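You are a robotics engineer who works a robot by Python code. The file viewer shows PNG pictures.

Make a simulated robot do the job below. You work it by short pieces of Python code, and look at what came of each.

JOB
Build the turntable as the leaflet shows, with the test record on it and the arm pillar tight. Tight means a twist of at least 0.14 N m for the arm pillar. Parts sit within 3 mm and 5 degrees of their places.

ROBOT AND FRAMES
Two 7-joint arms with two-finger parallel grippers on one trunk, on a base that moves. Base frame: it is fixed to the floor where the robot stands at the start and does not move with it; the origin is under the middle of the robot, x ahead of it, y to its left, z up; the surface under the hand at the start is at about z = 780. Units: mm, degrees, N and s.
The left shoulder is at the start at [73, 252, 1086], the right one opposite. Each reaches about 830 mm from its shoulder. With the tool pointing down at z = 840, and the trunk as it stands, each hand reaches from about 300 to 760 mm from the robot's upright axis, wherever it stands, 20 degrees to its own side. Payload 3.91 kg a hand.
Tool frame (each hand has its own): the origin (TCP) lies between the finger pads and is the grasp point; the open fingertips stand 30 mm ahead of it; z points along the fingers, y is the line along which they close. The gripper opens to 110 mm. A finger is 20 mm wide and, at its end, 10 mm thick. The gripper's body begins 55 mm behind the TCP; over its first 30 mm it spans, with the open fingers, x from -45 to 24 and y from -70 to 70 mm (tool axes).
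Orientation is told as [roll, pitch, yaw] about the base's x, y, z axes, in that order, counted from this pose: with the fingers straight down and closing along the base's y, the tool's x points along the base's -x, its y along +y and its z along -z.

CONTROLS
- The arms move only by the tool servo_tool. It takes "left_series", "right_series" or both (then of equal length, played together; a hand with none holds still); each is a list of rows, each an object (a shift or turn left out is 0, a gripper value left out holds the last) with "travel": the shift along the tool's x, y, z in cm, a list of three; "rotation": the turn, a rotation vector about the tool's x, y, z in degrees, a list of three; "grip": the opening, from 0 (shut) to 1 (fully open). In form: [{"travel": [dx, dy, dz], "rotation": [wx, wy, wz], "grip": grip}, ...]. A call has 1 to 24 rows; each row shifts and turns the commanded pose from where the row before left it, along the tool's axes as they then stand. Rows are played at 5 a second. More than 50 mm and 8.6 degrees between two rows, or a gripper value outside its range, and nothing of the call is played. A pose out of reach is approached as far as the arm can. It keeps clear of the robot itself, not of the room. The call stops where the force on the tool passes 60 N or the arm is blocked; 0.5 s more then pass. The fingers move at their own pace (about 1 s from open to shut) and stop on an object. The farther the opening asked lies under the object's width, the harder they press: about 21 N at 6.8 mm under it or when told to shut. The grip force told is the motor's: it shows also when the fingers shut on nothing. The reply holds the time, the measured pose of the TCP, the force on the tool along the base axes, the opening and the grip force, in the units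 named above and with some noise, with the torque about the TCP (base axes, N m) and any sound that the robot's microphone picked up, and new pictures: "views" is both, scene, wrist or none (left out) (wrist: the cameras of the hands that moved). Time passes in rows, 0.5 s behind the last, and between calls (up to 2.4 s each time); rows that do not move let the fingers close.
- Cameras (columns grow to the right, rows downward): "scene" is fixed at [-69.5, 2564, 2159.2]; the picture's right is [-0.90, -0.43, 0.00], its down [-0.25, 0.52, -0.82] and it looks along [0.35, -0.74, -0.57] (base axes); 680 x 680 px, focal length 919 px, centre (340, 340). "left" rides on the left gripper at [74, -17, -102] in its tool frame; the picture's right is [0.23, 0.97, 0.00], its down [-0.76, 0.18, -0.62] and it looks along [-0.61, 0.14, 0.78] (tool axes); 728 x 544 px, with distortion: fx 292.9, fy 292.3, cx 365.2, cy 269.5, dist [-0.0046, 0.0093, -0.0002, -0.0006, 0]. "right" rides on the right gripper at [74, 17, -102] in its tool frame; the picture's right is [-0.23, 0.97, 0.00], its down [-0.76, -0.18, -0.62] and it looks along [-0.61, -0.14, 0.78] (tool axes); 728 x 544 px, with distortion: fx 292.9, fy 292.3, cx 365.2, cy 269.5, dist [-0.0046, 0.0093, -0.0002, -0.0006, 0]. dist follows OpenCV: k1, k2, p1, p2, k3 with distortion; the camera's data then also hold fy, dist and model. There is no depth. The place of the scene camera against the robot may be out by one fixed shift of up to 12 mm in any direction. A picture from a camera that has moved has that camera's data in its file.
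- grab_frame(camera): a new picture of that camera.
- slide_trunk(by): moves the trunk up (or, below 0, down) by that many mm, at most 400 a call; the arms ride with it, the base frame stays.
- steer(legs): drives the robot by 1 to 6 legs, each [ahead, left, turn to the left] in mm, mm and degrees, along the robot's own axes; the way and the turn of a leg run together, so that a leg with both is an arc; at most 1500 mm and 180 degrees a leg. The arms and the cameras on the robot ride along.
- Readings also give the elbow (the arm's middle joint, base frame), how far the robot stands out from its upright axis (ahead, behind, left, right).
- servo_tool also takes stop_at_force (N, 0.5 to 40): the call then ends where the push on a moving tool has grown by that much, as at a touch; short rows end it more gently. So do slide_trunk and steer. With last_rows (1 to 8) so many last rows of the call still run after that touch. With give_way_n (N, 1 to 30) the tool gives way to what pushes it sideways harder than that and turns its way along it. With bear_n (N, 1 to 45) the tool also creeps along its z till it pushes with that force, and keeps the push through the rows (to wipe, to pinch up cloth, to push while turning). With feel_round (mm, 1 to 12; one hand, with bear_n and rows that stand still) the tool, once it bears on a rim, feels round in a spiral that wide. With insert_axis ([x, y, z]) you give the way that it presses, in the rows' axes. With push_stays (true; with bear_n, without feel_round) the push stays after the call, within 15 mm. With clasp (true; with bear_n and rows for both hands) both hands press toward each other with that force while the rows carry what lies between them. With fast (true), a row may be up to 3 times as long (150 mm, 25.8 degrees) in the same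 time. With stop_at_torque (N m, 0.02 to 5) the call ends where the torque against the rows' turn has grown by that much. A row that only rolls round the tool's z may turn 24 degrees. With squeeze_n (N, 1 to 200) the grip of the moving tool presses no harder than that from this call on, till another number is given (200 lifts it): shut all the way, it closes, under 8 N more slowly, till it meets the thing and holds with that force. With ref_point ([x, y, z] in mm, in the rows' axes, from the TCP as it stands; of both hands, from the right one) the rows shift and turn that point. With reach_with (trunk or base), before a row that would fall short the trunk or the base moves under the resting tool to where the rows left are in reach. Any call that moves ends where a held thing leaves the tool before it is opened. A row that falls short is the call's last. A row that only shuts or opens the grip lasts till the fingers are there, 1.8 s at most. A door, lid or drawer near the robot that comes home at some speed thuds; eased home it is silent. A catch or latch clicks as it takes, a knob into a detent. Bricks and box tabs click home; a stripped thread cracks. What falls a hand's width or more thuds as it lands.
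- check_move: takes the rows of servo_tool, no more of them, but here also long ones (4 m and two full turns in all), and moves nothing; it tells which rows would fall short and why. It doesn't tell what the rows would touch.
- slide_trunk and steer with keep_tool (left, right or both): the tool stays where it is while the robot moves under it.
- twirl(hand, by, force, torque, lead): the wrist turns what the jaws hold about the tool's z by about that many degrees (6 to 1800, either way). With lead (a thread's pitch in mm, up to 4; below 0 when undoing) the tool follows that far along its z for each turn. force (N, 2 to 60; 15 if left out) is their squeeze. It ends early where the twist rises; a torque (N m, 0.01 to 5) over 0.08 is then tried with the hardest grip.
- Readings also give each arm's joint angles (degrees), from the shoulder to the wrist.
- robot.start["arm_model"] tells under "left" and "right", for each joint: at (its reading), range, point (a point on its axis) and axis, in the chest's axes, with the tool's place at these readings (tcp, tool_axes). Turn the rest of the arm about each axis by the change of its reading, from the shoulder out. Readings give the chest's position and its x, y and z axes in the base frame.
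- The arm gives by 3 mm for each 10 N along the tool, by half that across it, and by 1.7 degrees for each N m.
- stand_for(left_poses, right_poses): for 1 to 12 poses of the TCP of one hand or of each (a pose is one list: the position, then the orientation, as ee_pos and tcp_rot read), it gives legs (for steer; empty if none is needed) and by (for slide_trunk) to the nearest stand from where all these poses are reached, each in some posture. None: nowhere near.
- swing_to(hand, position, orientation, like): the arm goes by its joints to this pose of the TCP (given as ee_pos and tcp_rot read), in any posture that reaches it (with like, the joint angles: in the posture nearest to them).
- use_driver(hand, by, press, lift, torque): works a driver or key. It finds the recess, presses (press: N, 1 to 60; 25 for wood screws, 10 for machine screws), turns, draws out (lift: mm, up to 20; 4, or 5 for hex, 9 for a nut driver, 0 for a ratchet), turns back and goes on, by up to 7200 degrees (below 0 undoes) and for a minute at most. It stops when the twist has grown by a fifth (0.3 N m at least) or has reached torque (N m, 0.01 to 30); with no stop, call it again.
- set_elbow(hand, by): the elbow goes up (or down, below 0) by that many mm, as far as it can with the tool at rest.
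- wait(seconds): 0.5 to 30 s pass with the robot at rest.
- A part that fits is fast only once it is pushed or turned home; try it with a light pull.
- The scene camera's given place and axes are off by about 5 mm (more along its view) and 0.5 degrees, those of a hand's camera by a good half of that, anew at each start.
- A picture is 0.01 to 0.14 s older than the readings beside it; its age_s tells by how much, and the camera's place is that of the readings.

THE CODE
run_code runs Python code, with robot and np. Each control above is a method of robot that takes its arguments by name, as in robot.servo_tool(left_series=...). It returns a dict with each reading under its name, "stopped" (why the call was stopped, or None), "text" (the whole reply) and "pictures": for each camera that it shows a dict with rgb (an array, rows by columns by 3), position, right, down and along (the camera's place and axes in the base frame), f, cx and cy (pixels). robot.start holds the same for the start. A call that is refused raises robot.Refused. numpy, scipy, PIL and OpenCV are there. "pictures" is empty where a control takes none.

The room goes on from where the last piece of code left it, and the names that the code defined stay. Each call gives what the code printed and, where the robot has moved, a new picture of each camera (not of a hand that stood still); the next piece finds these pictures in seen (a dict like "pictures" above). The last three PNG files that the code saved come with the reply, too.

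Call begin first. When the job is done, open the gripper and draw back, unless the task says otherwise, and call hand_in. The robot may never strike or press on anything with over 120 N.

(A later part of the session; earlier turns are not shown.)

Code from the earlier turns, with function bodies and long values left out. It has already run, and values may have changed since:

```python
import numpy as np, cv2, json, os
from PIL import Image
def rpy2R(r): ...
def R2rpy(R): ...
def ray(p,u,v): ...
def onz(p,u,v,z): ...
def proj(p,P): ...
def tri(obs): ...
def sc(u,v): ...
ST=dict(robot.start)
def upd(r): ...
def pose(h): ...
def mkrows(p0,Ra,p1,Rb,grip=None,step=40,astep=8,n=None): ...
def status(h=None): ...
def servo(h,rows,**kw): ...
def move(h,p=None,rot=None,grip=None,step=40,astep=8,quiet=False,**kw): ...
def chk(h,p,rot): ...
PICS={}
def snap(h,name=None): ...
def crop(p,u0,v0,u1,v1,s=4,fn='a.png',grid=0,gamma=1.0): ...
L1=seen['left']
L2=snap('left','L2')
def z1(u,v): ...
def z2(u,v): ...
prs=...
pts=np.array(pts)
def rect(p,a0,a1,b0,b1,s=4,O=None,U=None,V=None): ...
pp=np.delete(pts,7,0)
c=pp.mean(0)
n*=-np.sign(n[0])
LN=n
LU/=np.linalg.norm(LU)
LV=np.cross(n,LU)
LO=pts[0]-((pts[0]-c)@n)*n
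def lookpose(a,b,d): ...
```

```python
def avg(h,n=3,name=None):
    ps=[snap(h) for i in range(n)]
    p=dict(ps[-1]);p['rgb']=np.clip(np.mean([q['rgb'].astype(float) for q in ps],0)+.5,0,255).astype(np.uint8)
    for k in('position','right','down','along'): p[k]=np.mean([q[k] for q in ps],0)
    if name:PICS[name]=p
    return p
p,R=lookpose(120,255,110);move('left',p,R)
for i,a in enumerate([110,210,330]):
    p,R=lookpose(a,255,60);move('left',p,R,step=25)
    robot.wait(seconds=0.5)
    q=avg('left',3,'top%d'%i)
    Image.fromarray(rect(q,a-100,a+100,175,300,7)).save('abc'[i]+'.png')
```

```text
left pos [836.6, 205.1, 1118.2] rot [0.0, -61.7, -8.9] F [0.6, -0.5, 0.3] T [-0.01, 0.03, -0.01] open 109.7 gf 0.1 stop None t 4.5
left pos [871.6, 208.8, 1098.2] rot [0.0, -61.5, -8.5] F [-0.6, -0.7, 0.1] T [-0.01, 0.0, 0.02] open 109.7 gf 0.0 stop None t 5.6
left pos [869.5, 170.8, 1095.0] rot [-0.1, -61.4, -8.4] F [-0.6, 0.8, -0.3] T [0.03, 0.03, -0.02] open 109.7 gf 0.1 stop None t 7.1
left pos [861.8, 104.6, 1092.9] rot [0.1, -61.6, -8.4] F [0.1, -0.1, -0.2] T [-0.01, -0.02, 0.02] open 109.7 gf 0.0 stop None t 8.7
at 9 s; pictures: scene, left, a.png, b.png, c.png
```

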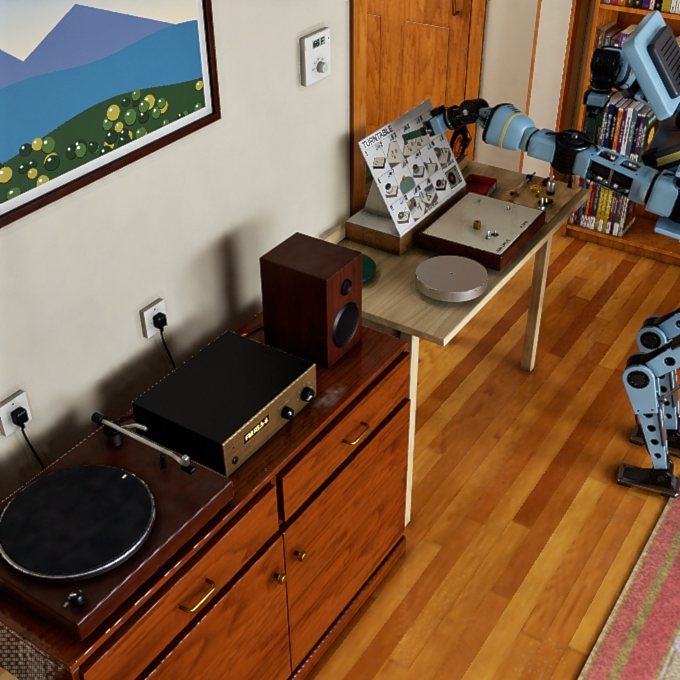

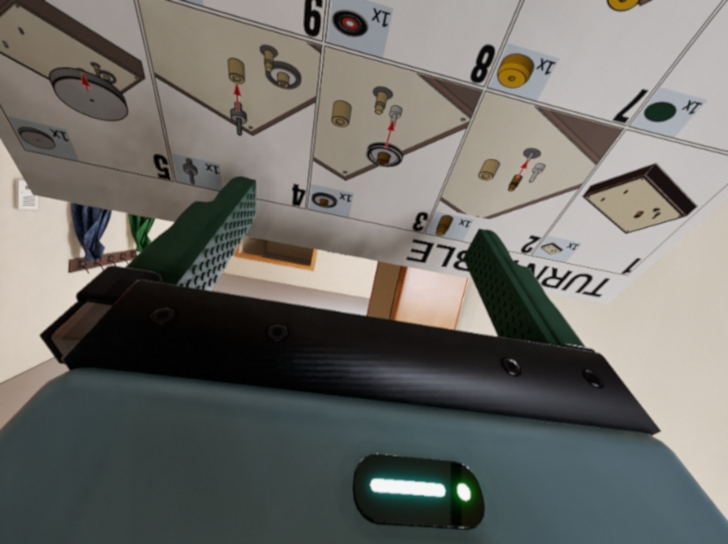

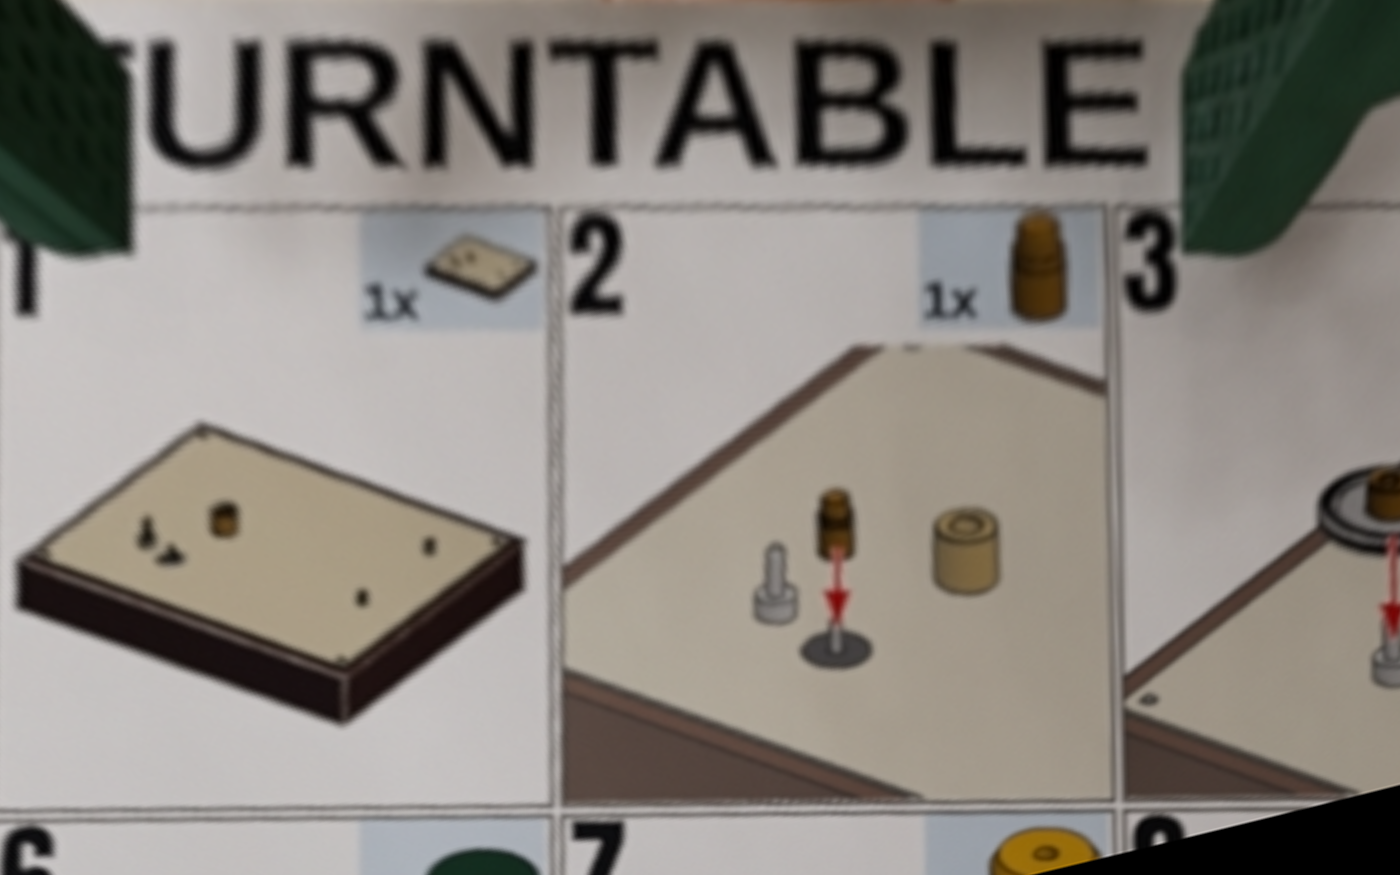

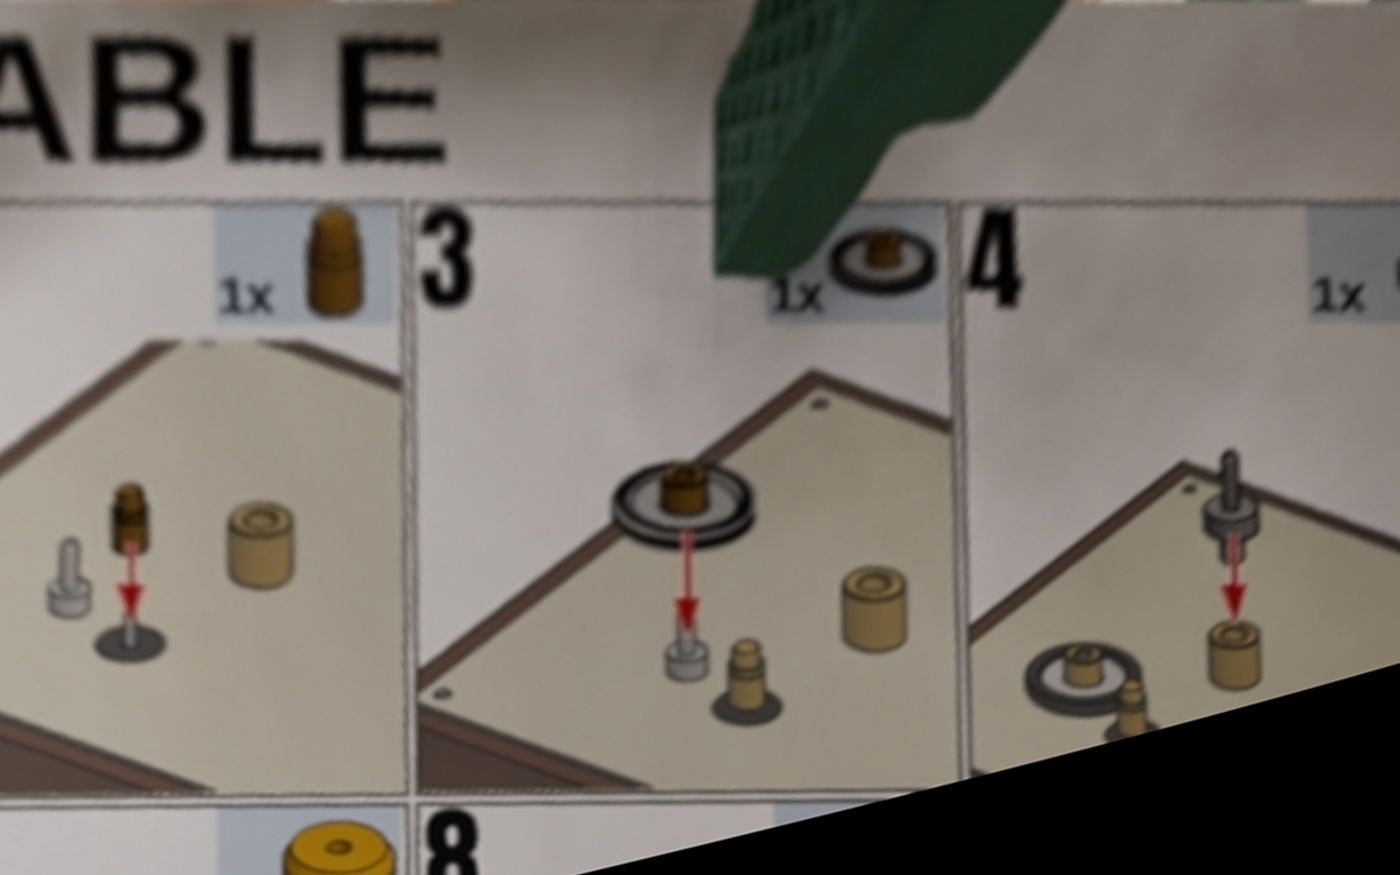

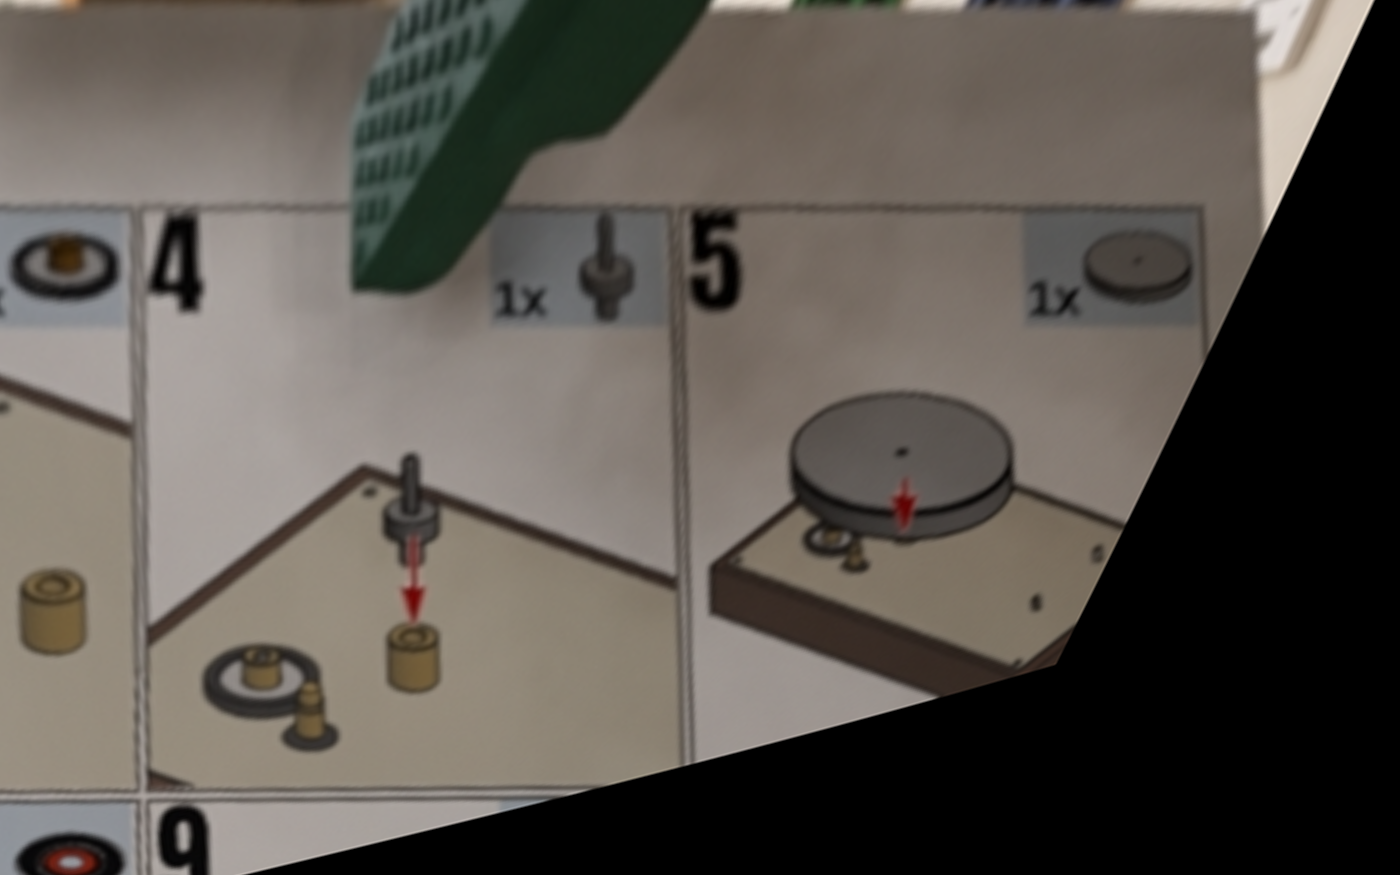

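```python
def extra(r):
    keys=('clock','left_ee_pos','left_tcp_rot','left_ft','left_open','left_grip','left_joint a','left_elbow','right_ee','right_tcp','right_ft','right_open','right_grip','right_joint a','right_elbow','trunk travel','robot x','stands out','chest','left joints allow','right joints allow')
    for l in r['text'].split('\n'):
        if not l.startswith(keys): print('  >>',l)
_servo=servo
def servo(h,rows,**kw):
    r=upd(robot.servo_tool(**{h+'_series':rows},**kw));extra(r);return r
print(ST['left_joint angles'])
for i,a in enumerate([100,200,320]):
    p,R=lookpose(a,165,60);move('left',p,R,step=25)
    robot.wait(seconds=0.5)
    q=avg('left',3,'mid%d'%i)
    Image.fromarray(rect(q,a-100,a+100,85,195,7)).save('abc'[i]+'.png')
```

```text
[128.8, -5.7, -81.3, 11.0, 72.0, -38.6, 13.3]
left pos [841.6, 227.1, 1013.0] rot [0.3, -61.6, -9.1] F [-0.3, -0.4, 0.2] T [0.01, 0.0, 0.0] open 109.7 gf 0.0 stop None t 11.0
left pos [830.3, 126.2, 1012.0] rot [-0.1, -61.2, -8.6] F [-0.1, 1.2, -0.3] T [0.02, 0.02, 0.01] open 109.7 gf 0.0 stop None t 13.0
left pos [810.5, 7.3, 1013.9] rot [-0.2, -61.1, -8.6] F [-0.4, 0.5, -0.4] T [-0.01, 0.0, 0.02] open 109.7 gf 0.0 stop None t 14.9
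at 15 s; pictures: scene, left, a.png, b.png, c.png
```

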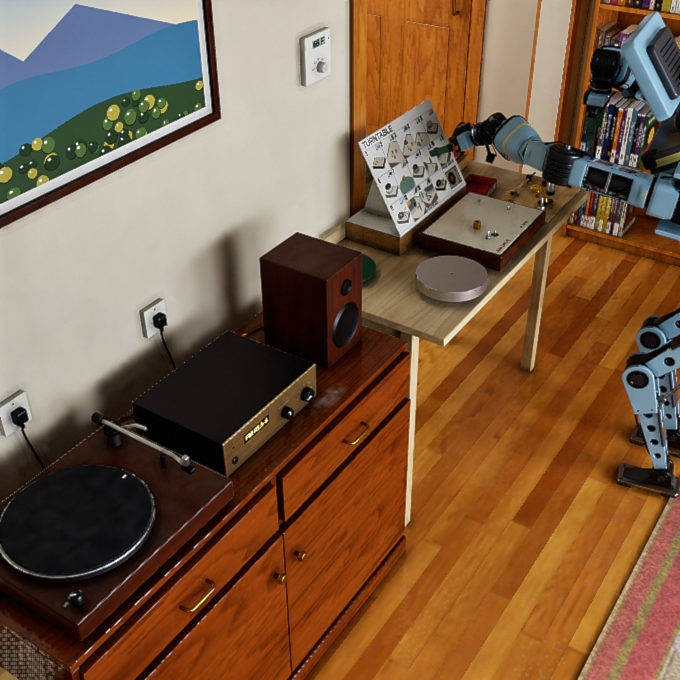

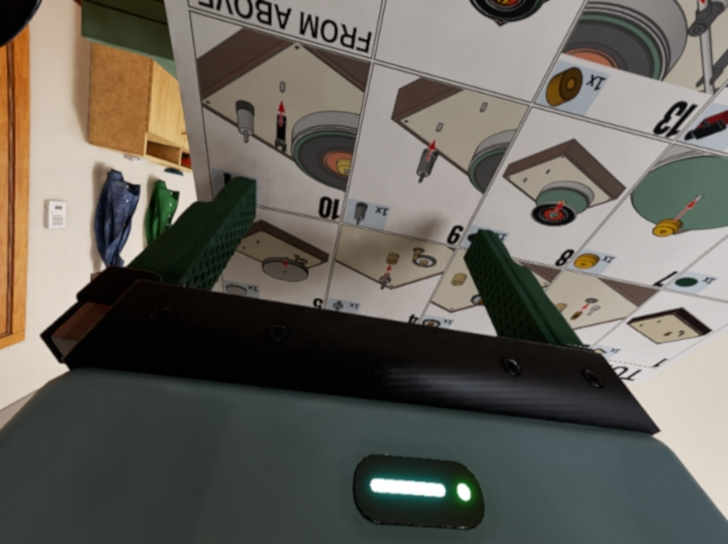

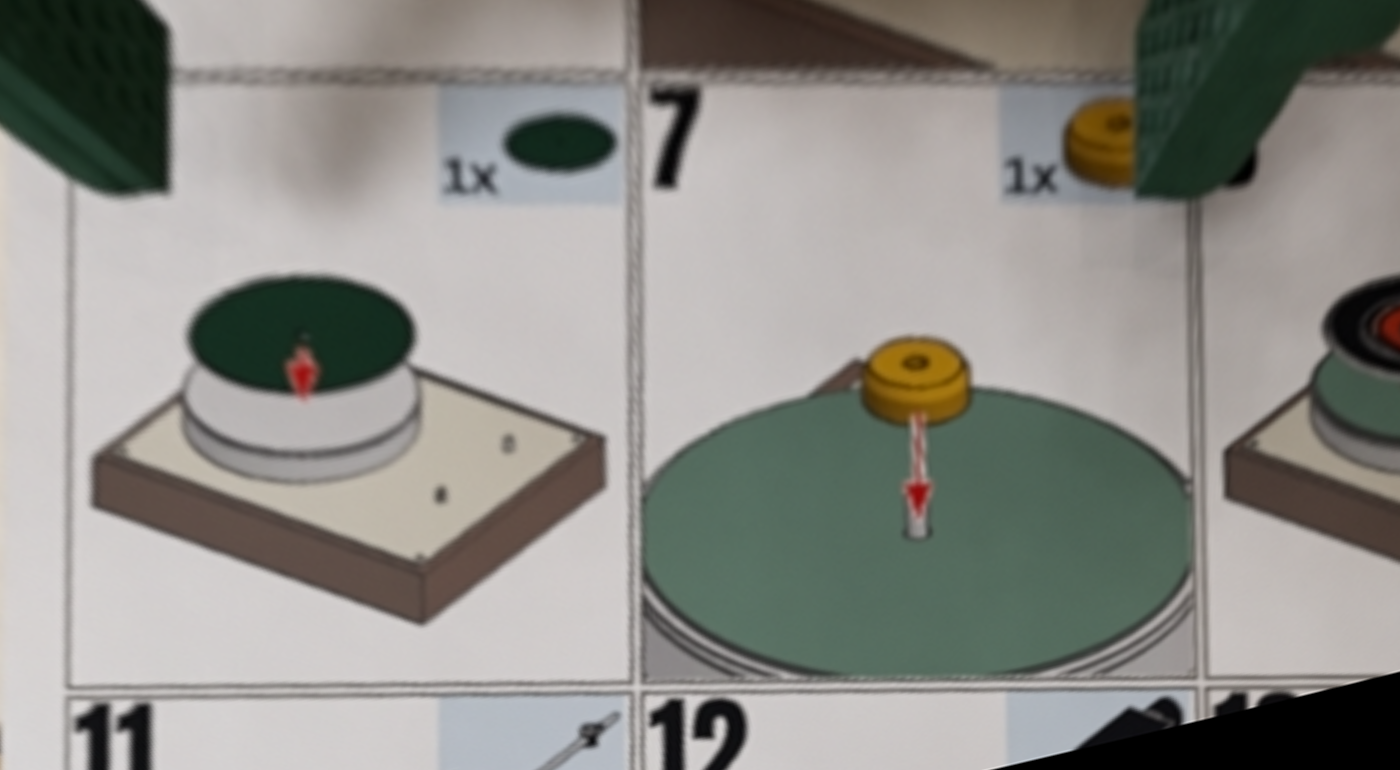

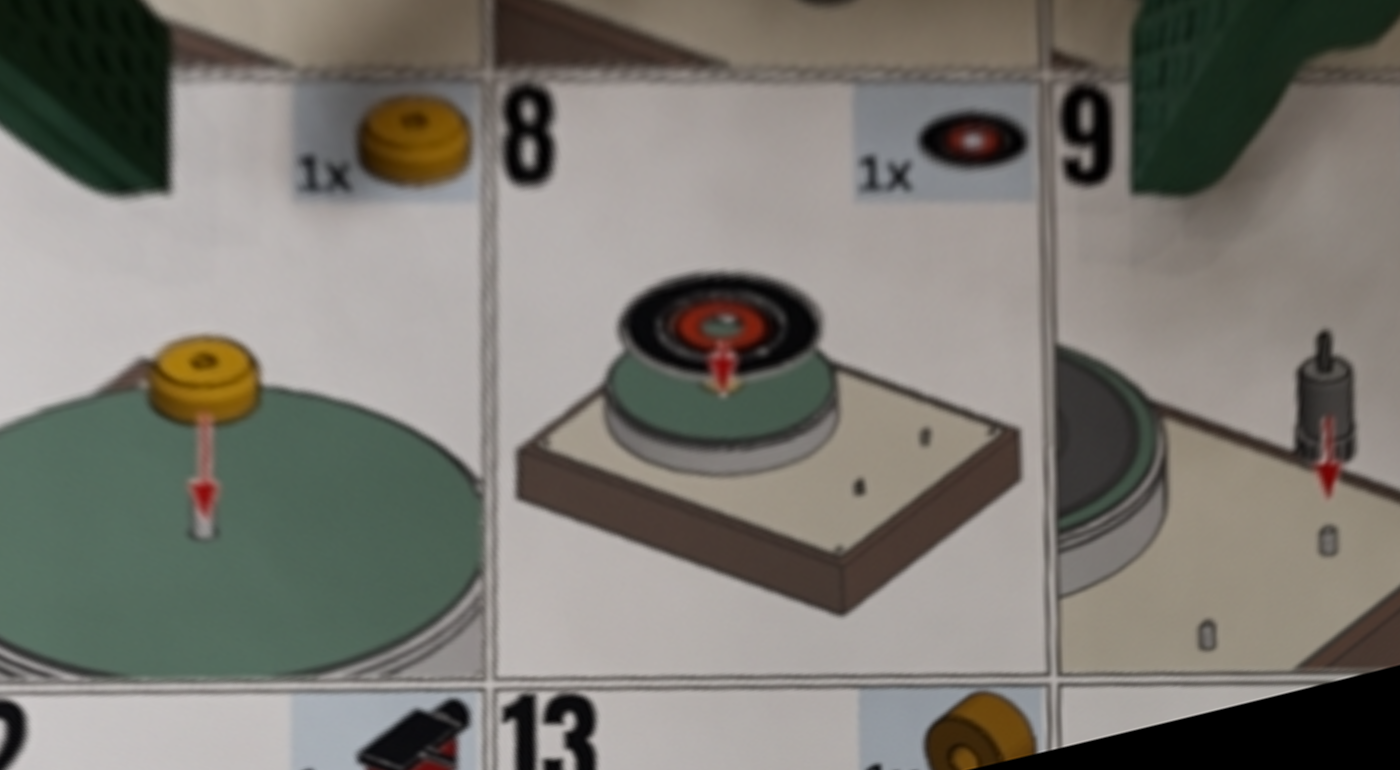

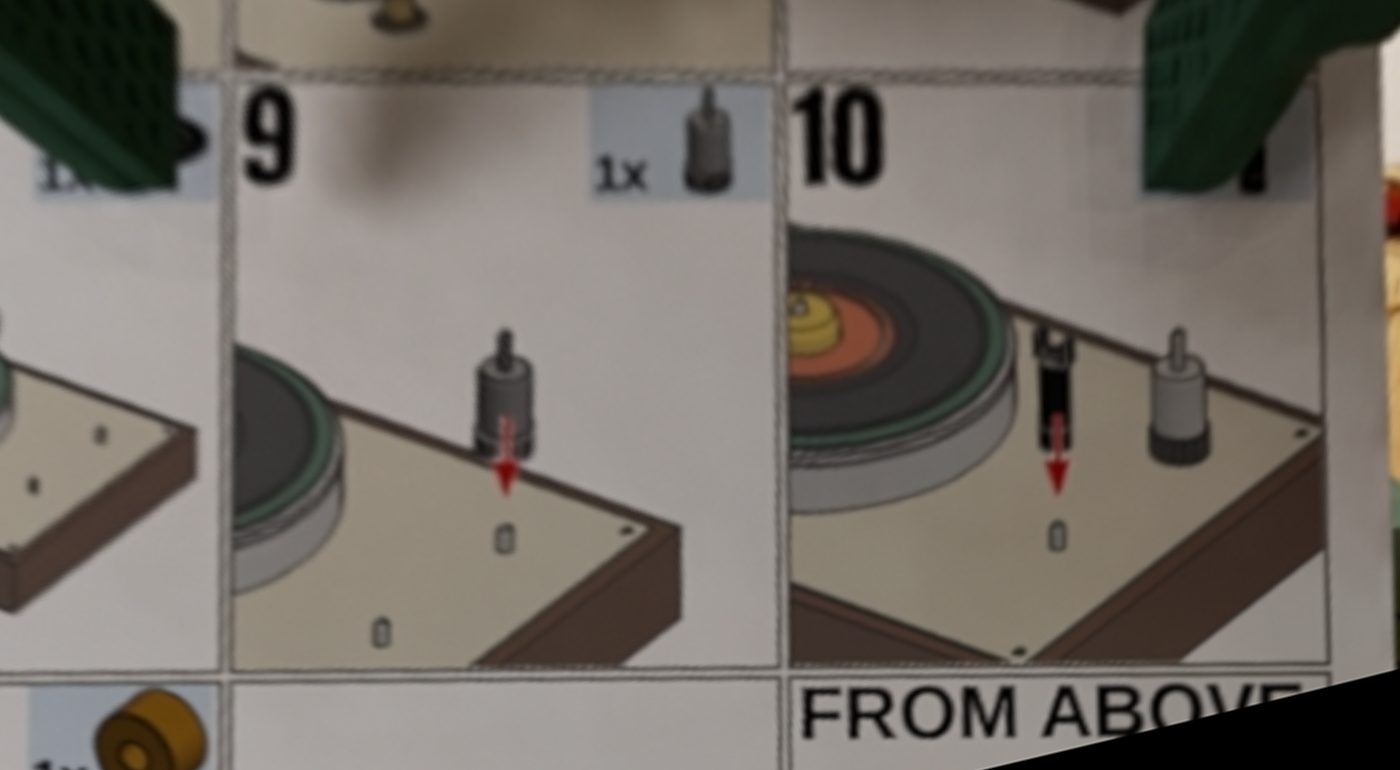

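```python
for i,a in enumerate([340,220,120]):
    p,R=lookpose(a,80,52);move('left',p,[0,-54,-8.6],step=25,stop_at_force=8)
    robot.wait(seconds=0.5)
    q=avg('left',3,'bot%d'%i)
    Image.fromarray(rect(q,a-85,a+85,0,105,8)).save('abc'[i]+'.png')
```

```text
left pos [774.0, -7.0, 933.9] rot [0.1, -54.3, -8.6] F [-0.9, -0.6, -0.7] T [0.02, -0.01, 0.03] open 109.7 gf 0.1 stop None t 19.4
left pos [790.9, 114.2, 937.7] rot [-0.3, -54.0, -8.2] F [-0.2, -1.1, 0.0] T [0.02, 0.0, 0.02] open 109.7 gf 0.1 stop None t 25.2
left pos [806.4, 209.7, 932.8] rot [-0.3, -54.0, -8.2] F [-0.8, -1.3, -0.2] T [-0.02, 0.01, 0.01] open 109.7 gf 0.1 stop None t 30.0
at 30 s; pictures: scene, left, a.png, b.png, c.png
```

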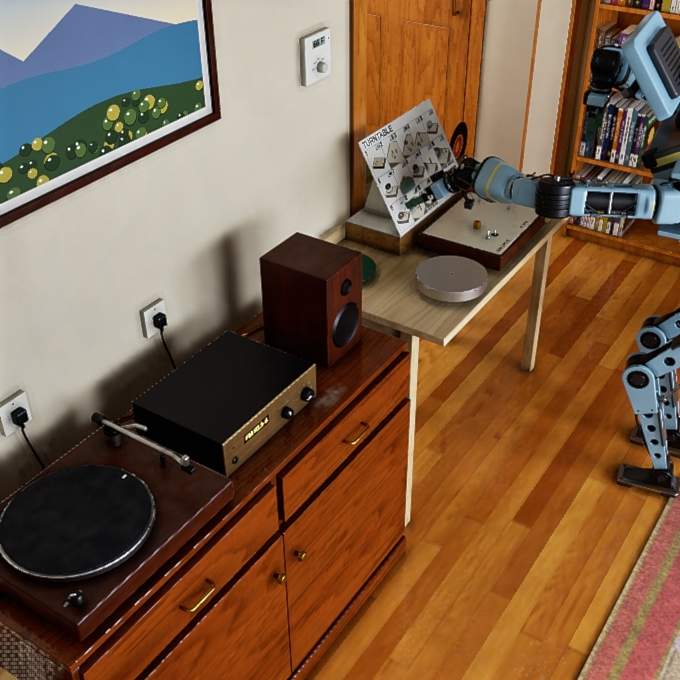

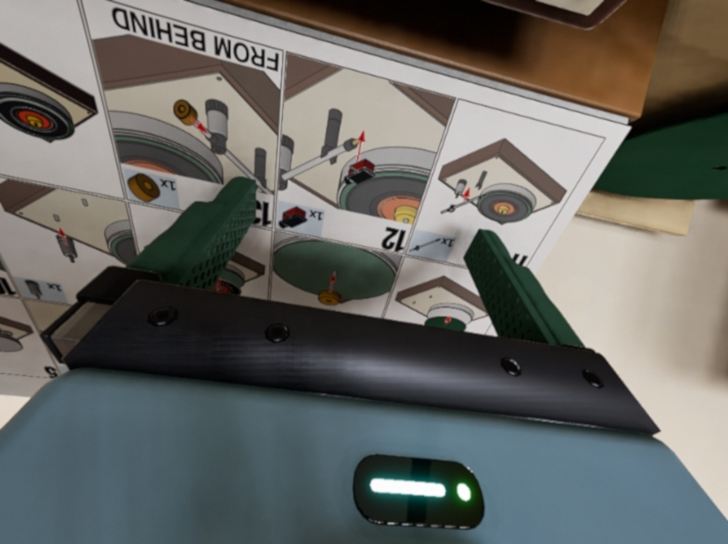

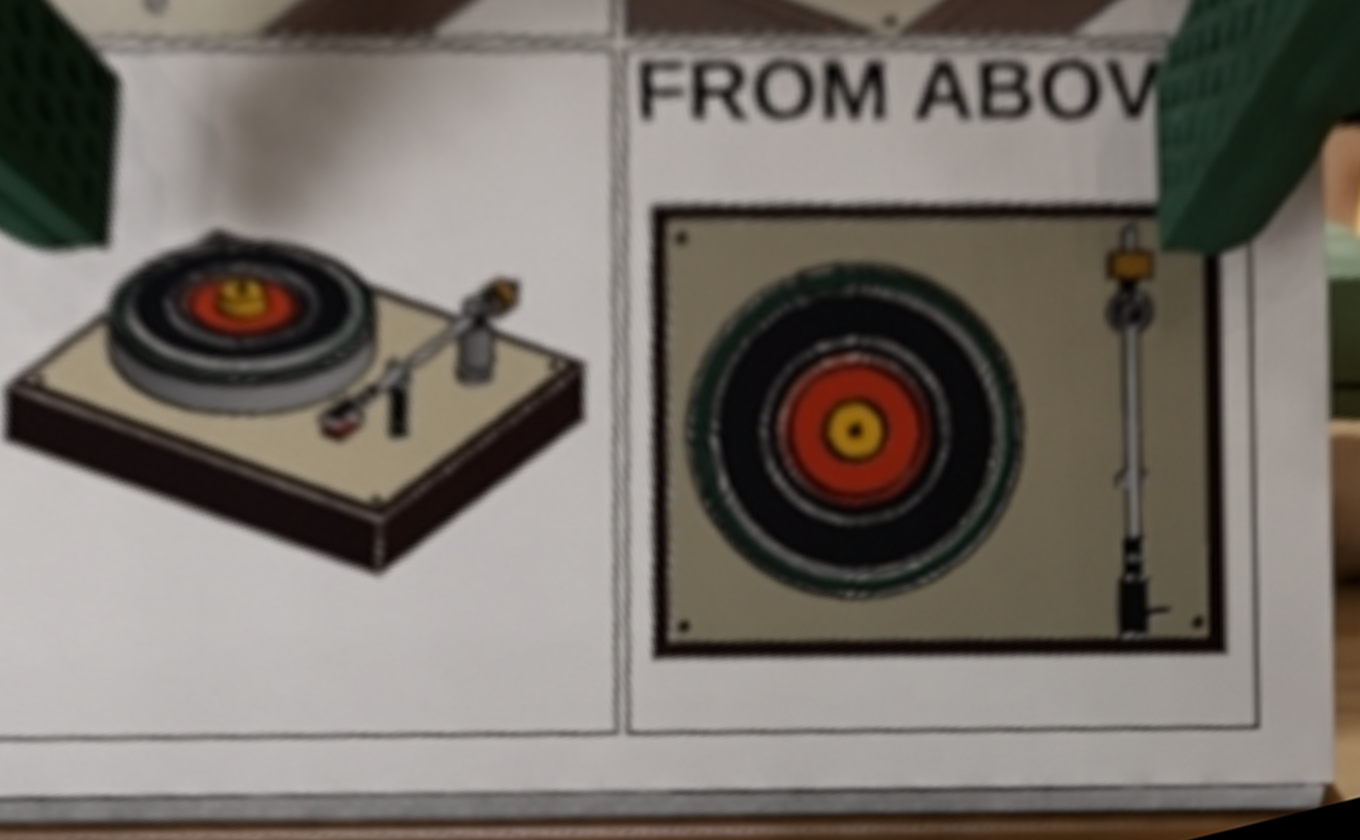

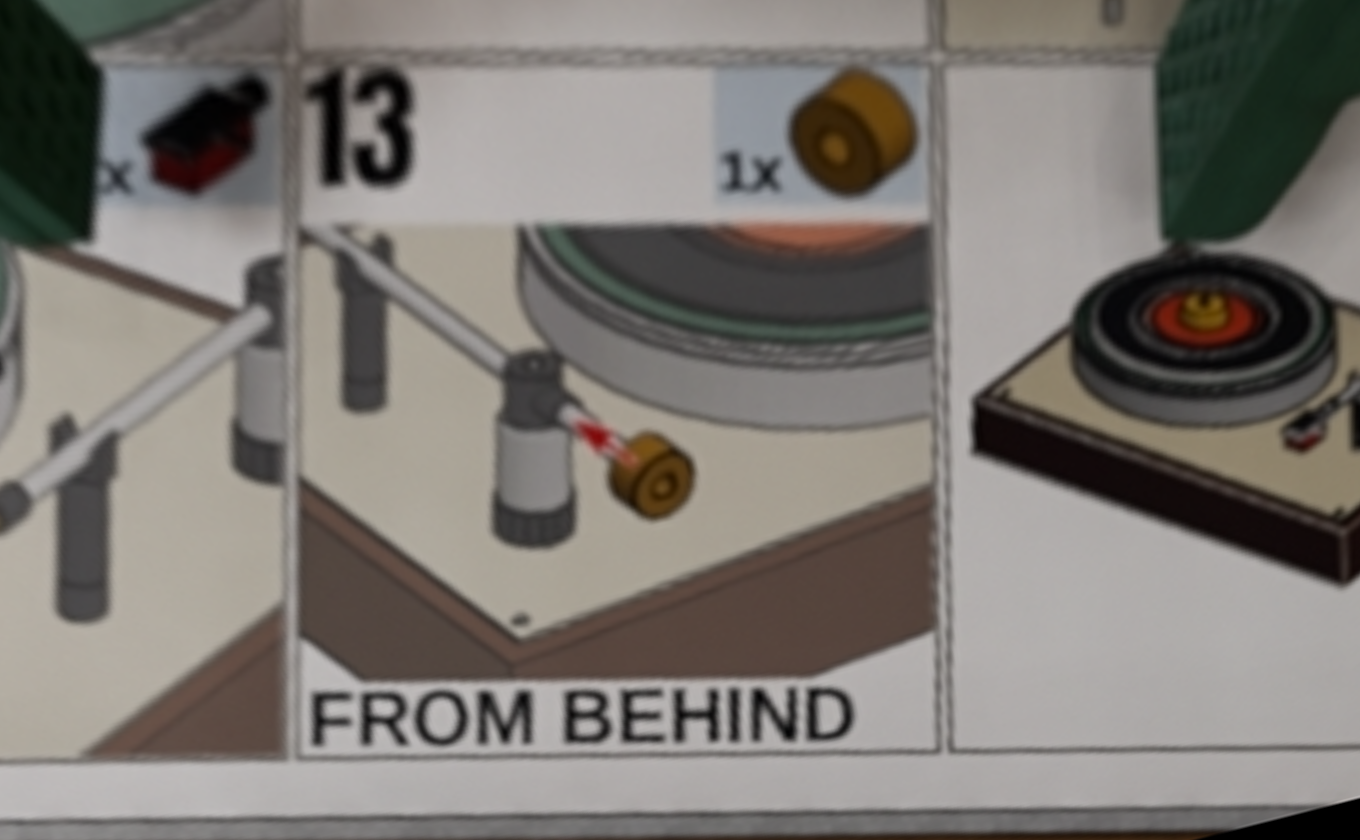

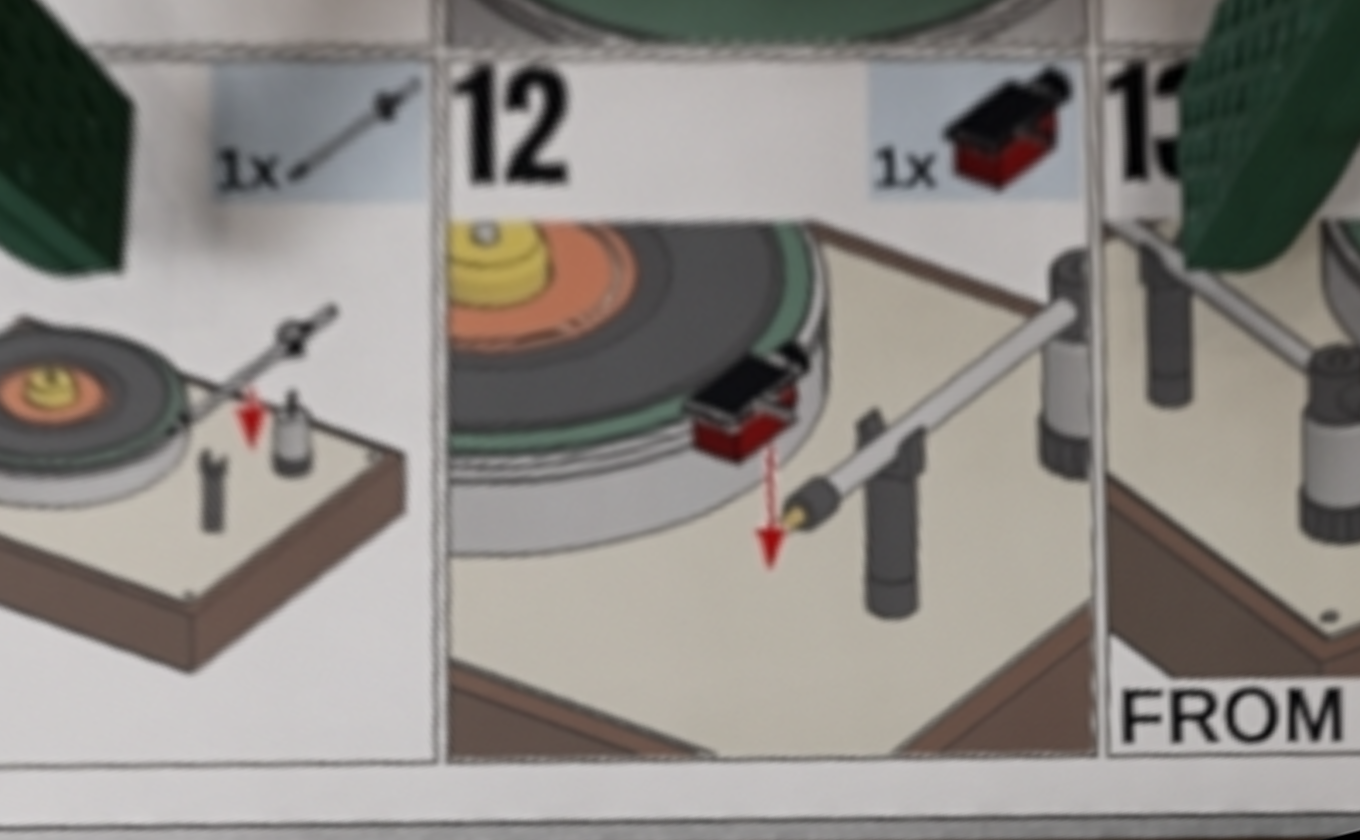

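```python
p,R=pose('left');move('left',p+np.array([-80,0,60]),R)
move('left',[640,170,960],[0,-5,-8.6])
robot.wait(seconds=0.5);avg('left',3,'pl1')
chk('right',[560,-200,940],[0,0,-8.6])
move('right',[540,-200,960],[0,0,-8.6])
robot.wait(seconds=0.5);q=avg('right',3,'tray1')
crop(q,150,0,600,330,3,'a.png',grid=20,gamma=0.8)
crop(PICS['pl1'],150,0,600,330,3,'b.png',grid=20,gamma=0.8)
```

```text
left pos [724.4, 210.2, 994.4] rot [-0.3, -54.0, -8.2] F [1.2, 0.0, -0.3] T [-0.01, 0.0, -0.01] open 109.7 gf 0.1 stop None t 32.2
left pos [641.5, 168.9, 957.5] rot [0.2, -5.3, -8.6] F [-0.5, 0.1, 0.3] T [0.01, 0.01, -0.01] open 109.7 gf 0.0 stop None t 34.8
every row is in reach
right pos [539.2, -199.4, 957.6] rot [-0.2, 0.0, -8.6] F [-0.2, 0.1, 0.5] T [0.0, 0.02, -0.01] open 110.0 gf 0.0 stop None t 36.8
at 37 s; pictures: scene, right, left, a.png, b.png
```

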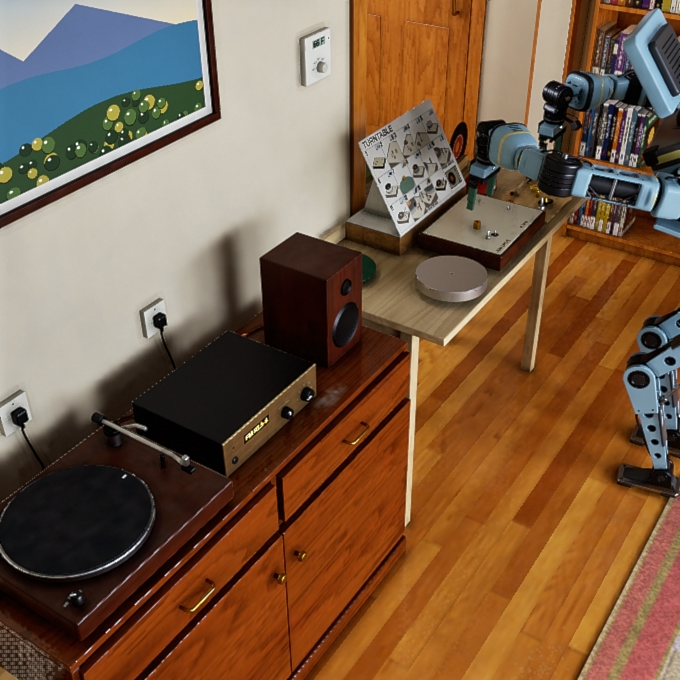

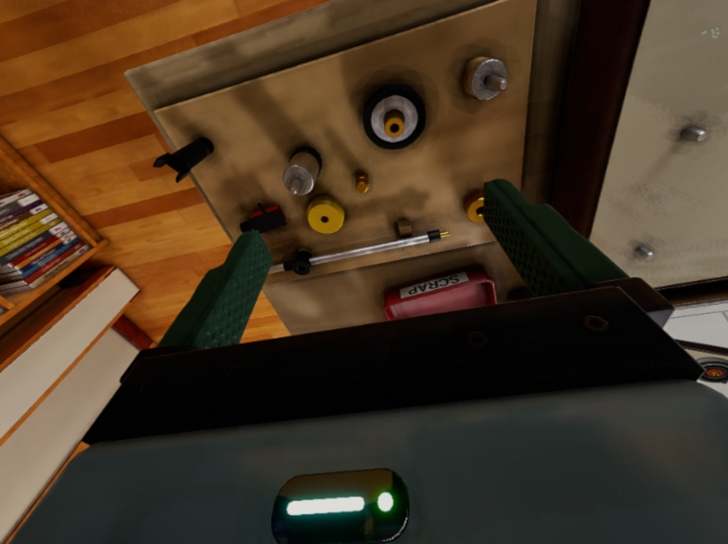

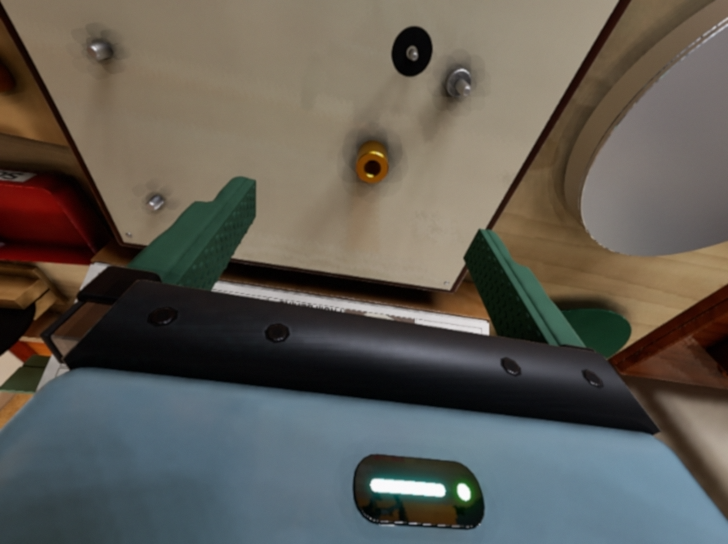

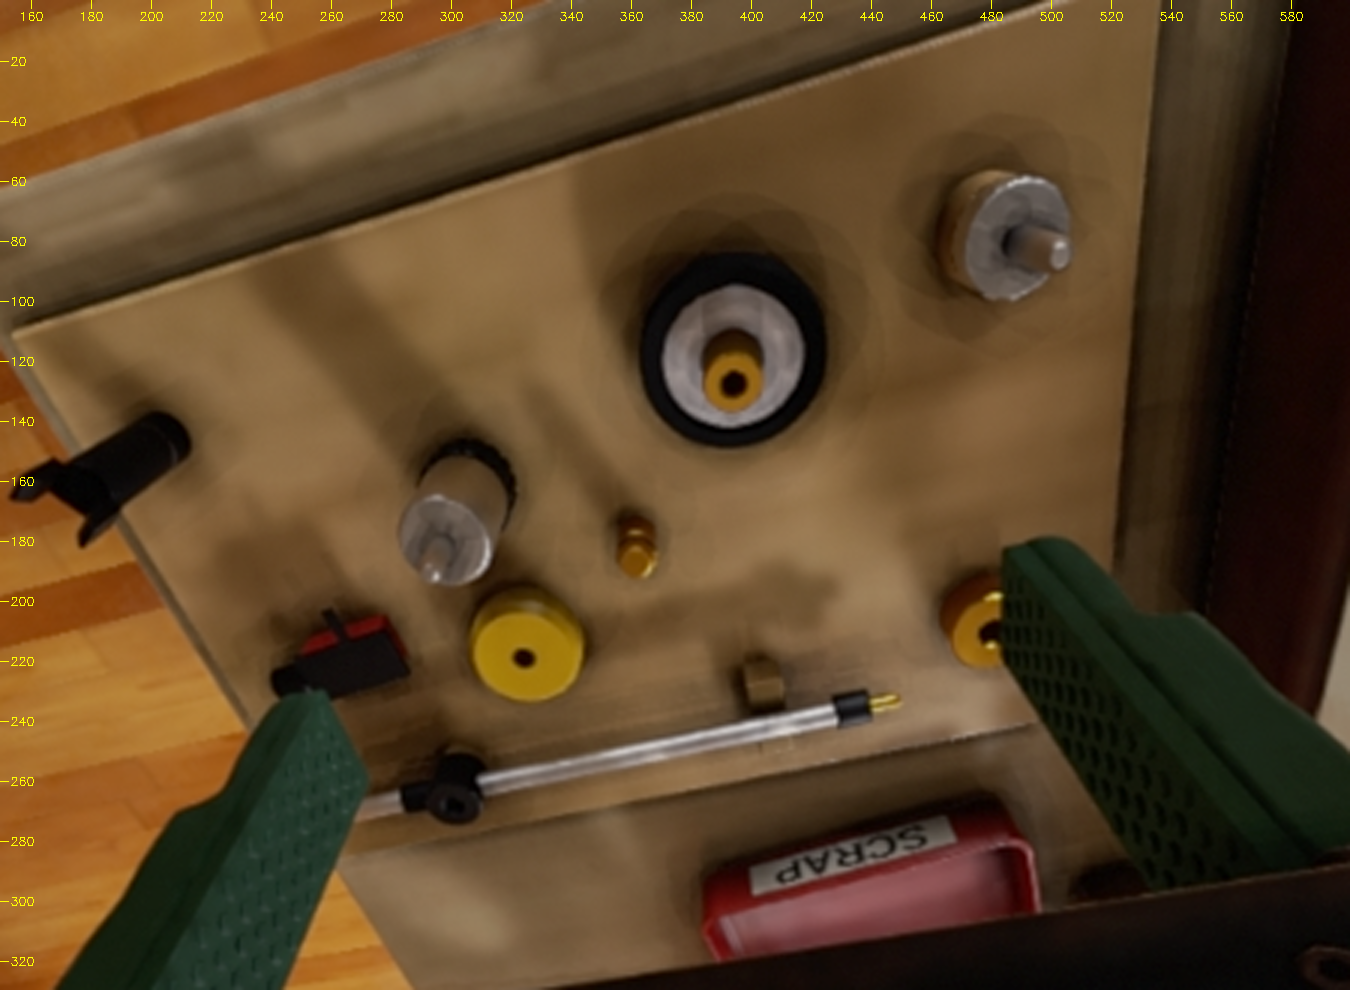

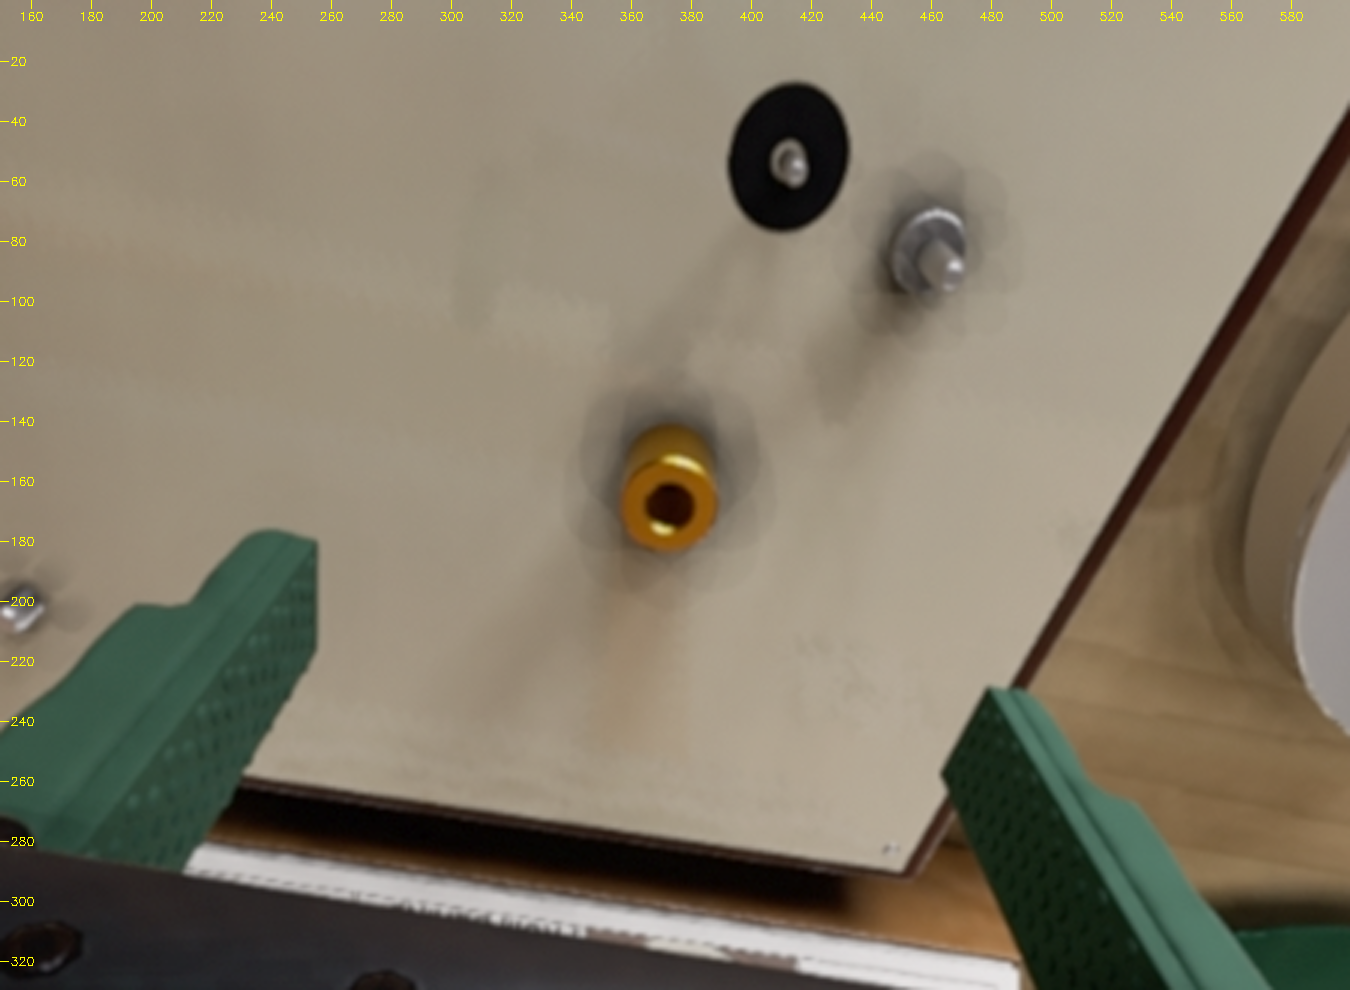

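```python
move('right',[680,-200,1000],[0,-30,-15])
robot.wait(seconds=0.5);q=avg('right',3,'rec1')
crop(q,100,0,660,330,2.5,'a.png',grid=20,gamma=0.7)
move('left',[640,400,980],[0,-25,0])
robot.wait(seconds=0.5);q=avg('left',3,'plat1')
crop(q,100,0,660,330,2.5,'b.png',grid=20,gamma=0.7)
```

```text
right pos [681.6, -201.1, 1002.2] rot [0.2, -29.6, -15.0] F [0.2, 0.5, -0.1] T [0.01, -0.02, 0.04] open 110.0 gf 0.0 stop None t 38.5
left pos [640.0, 401.4, 980.3] rot [0.1, -25.0, 0.0] F [-0.4, -0.4, -0.2] T [0.0, 0.02, -0.02] open 109.7 gf 0.0 stop None t 40.6
at 41 s; pictures: scene, right, left, a.png, b.png
```

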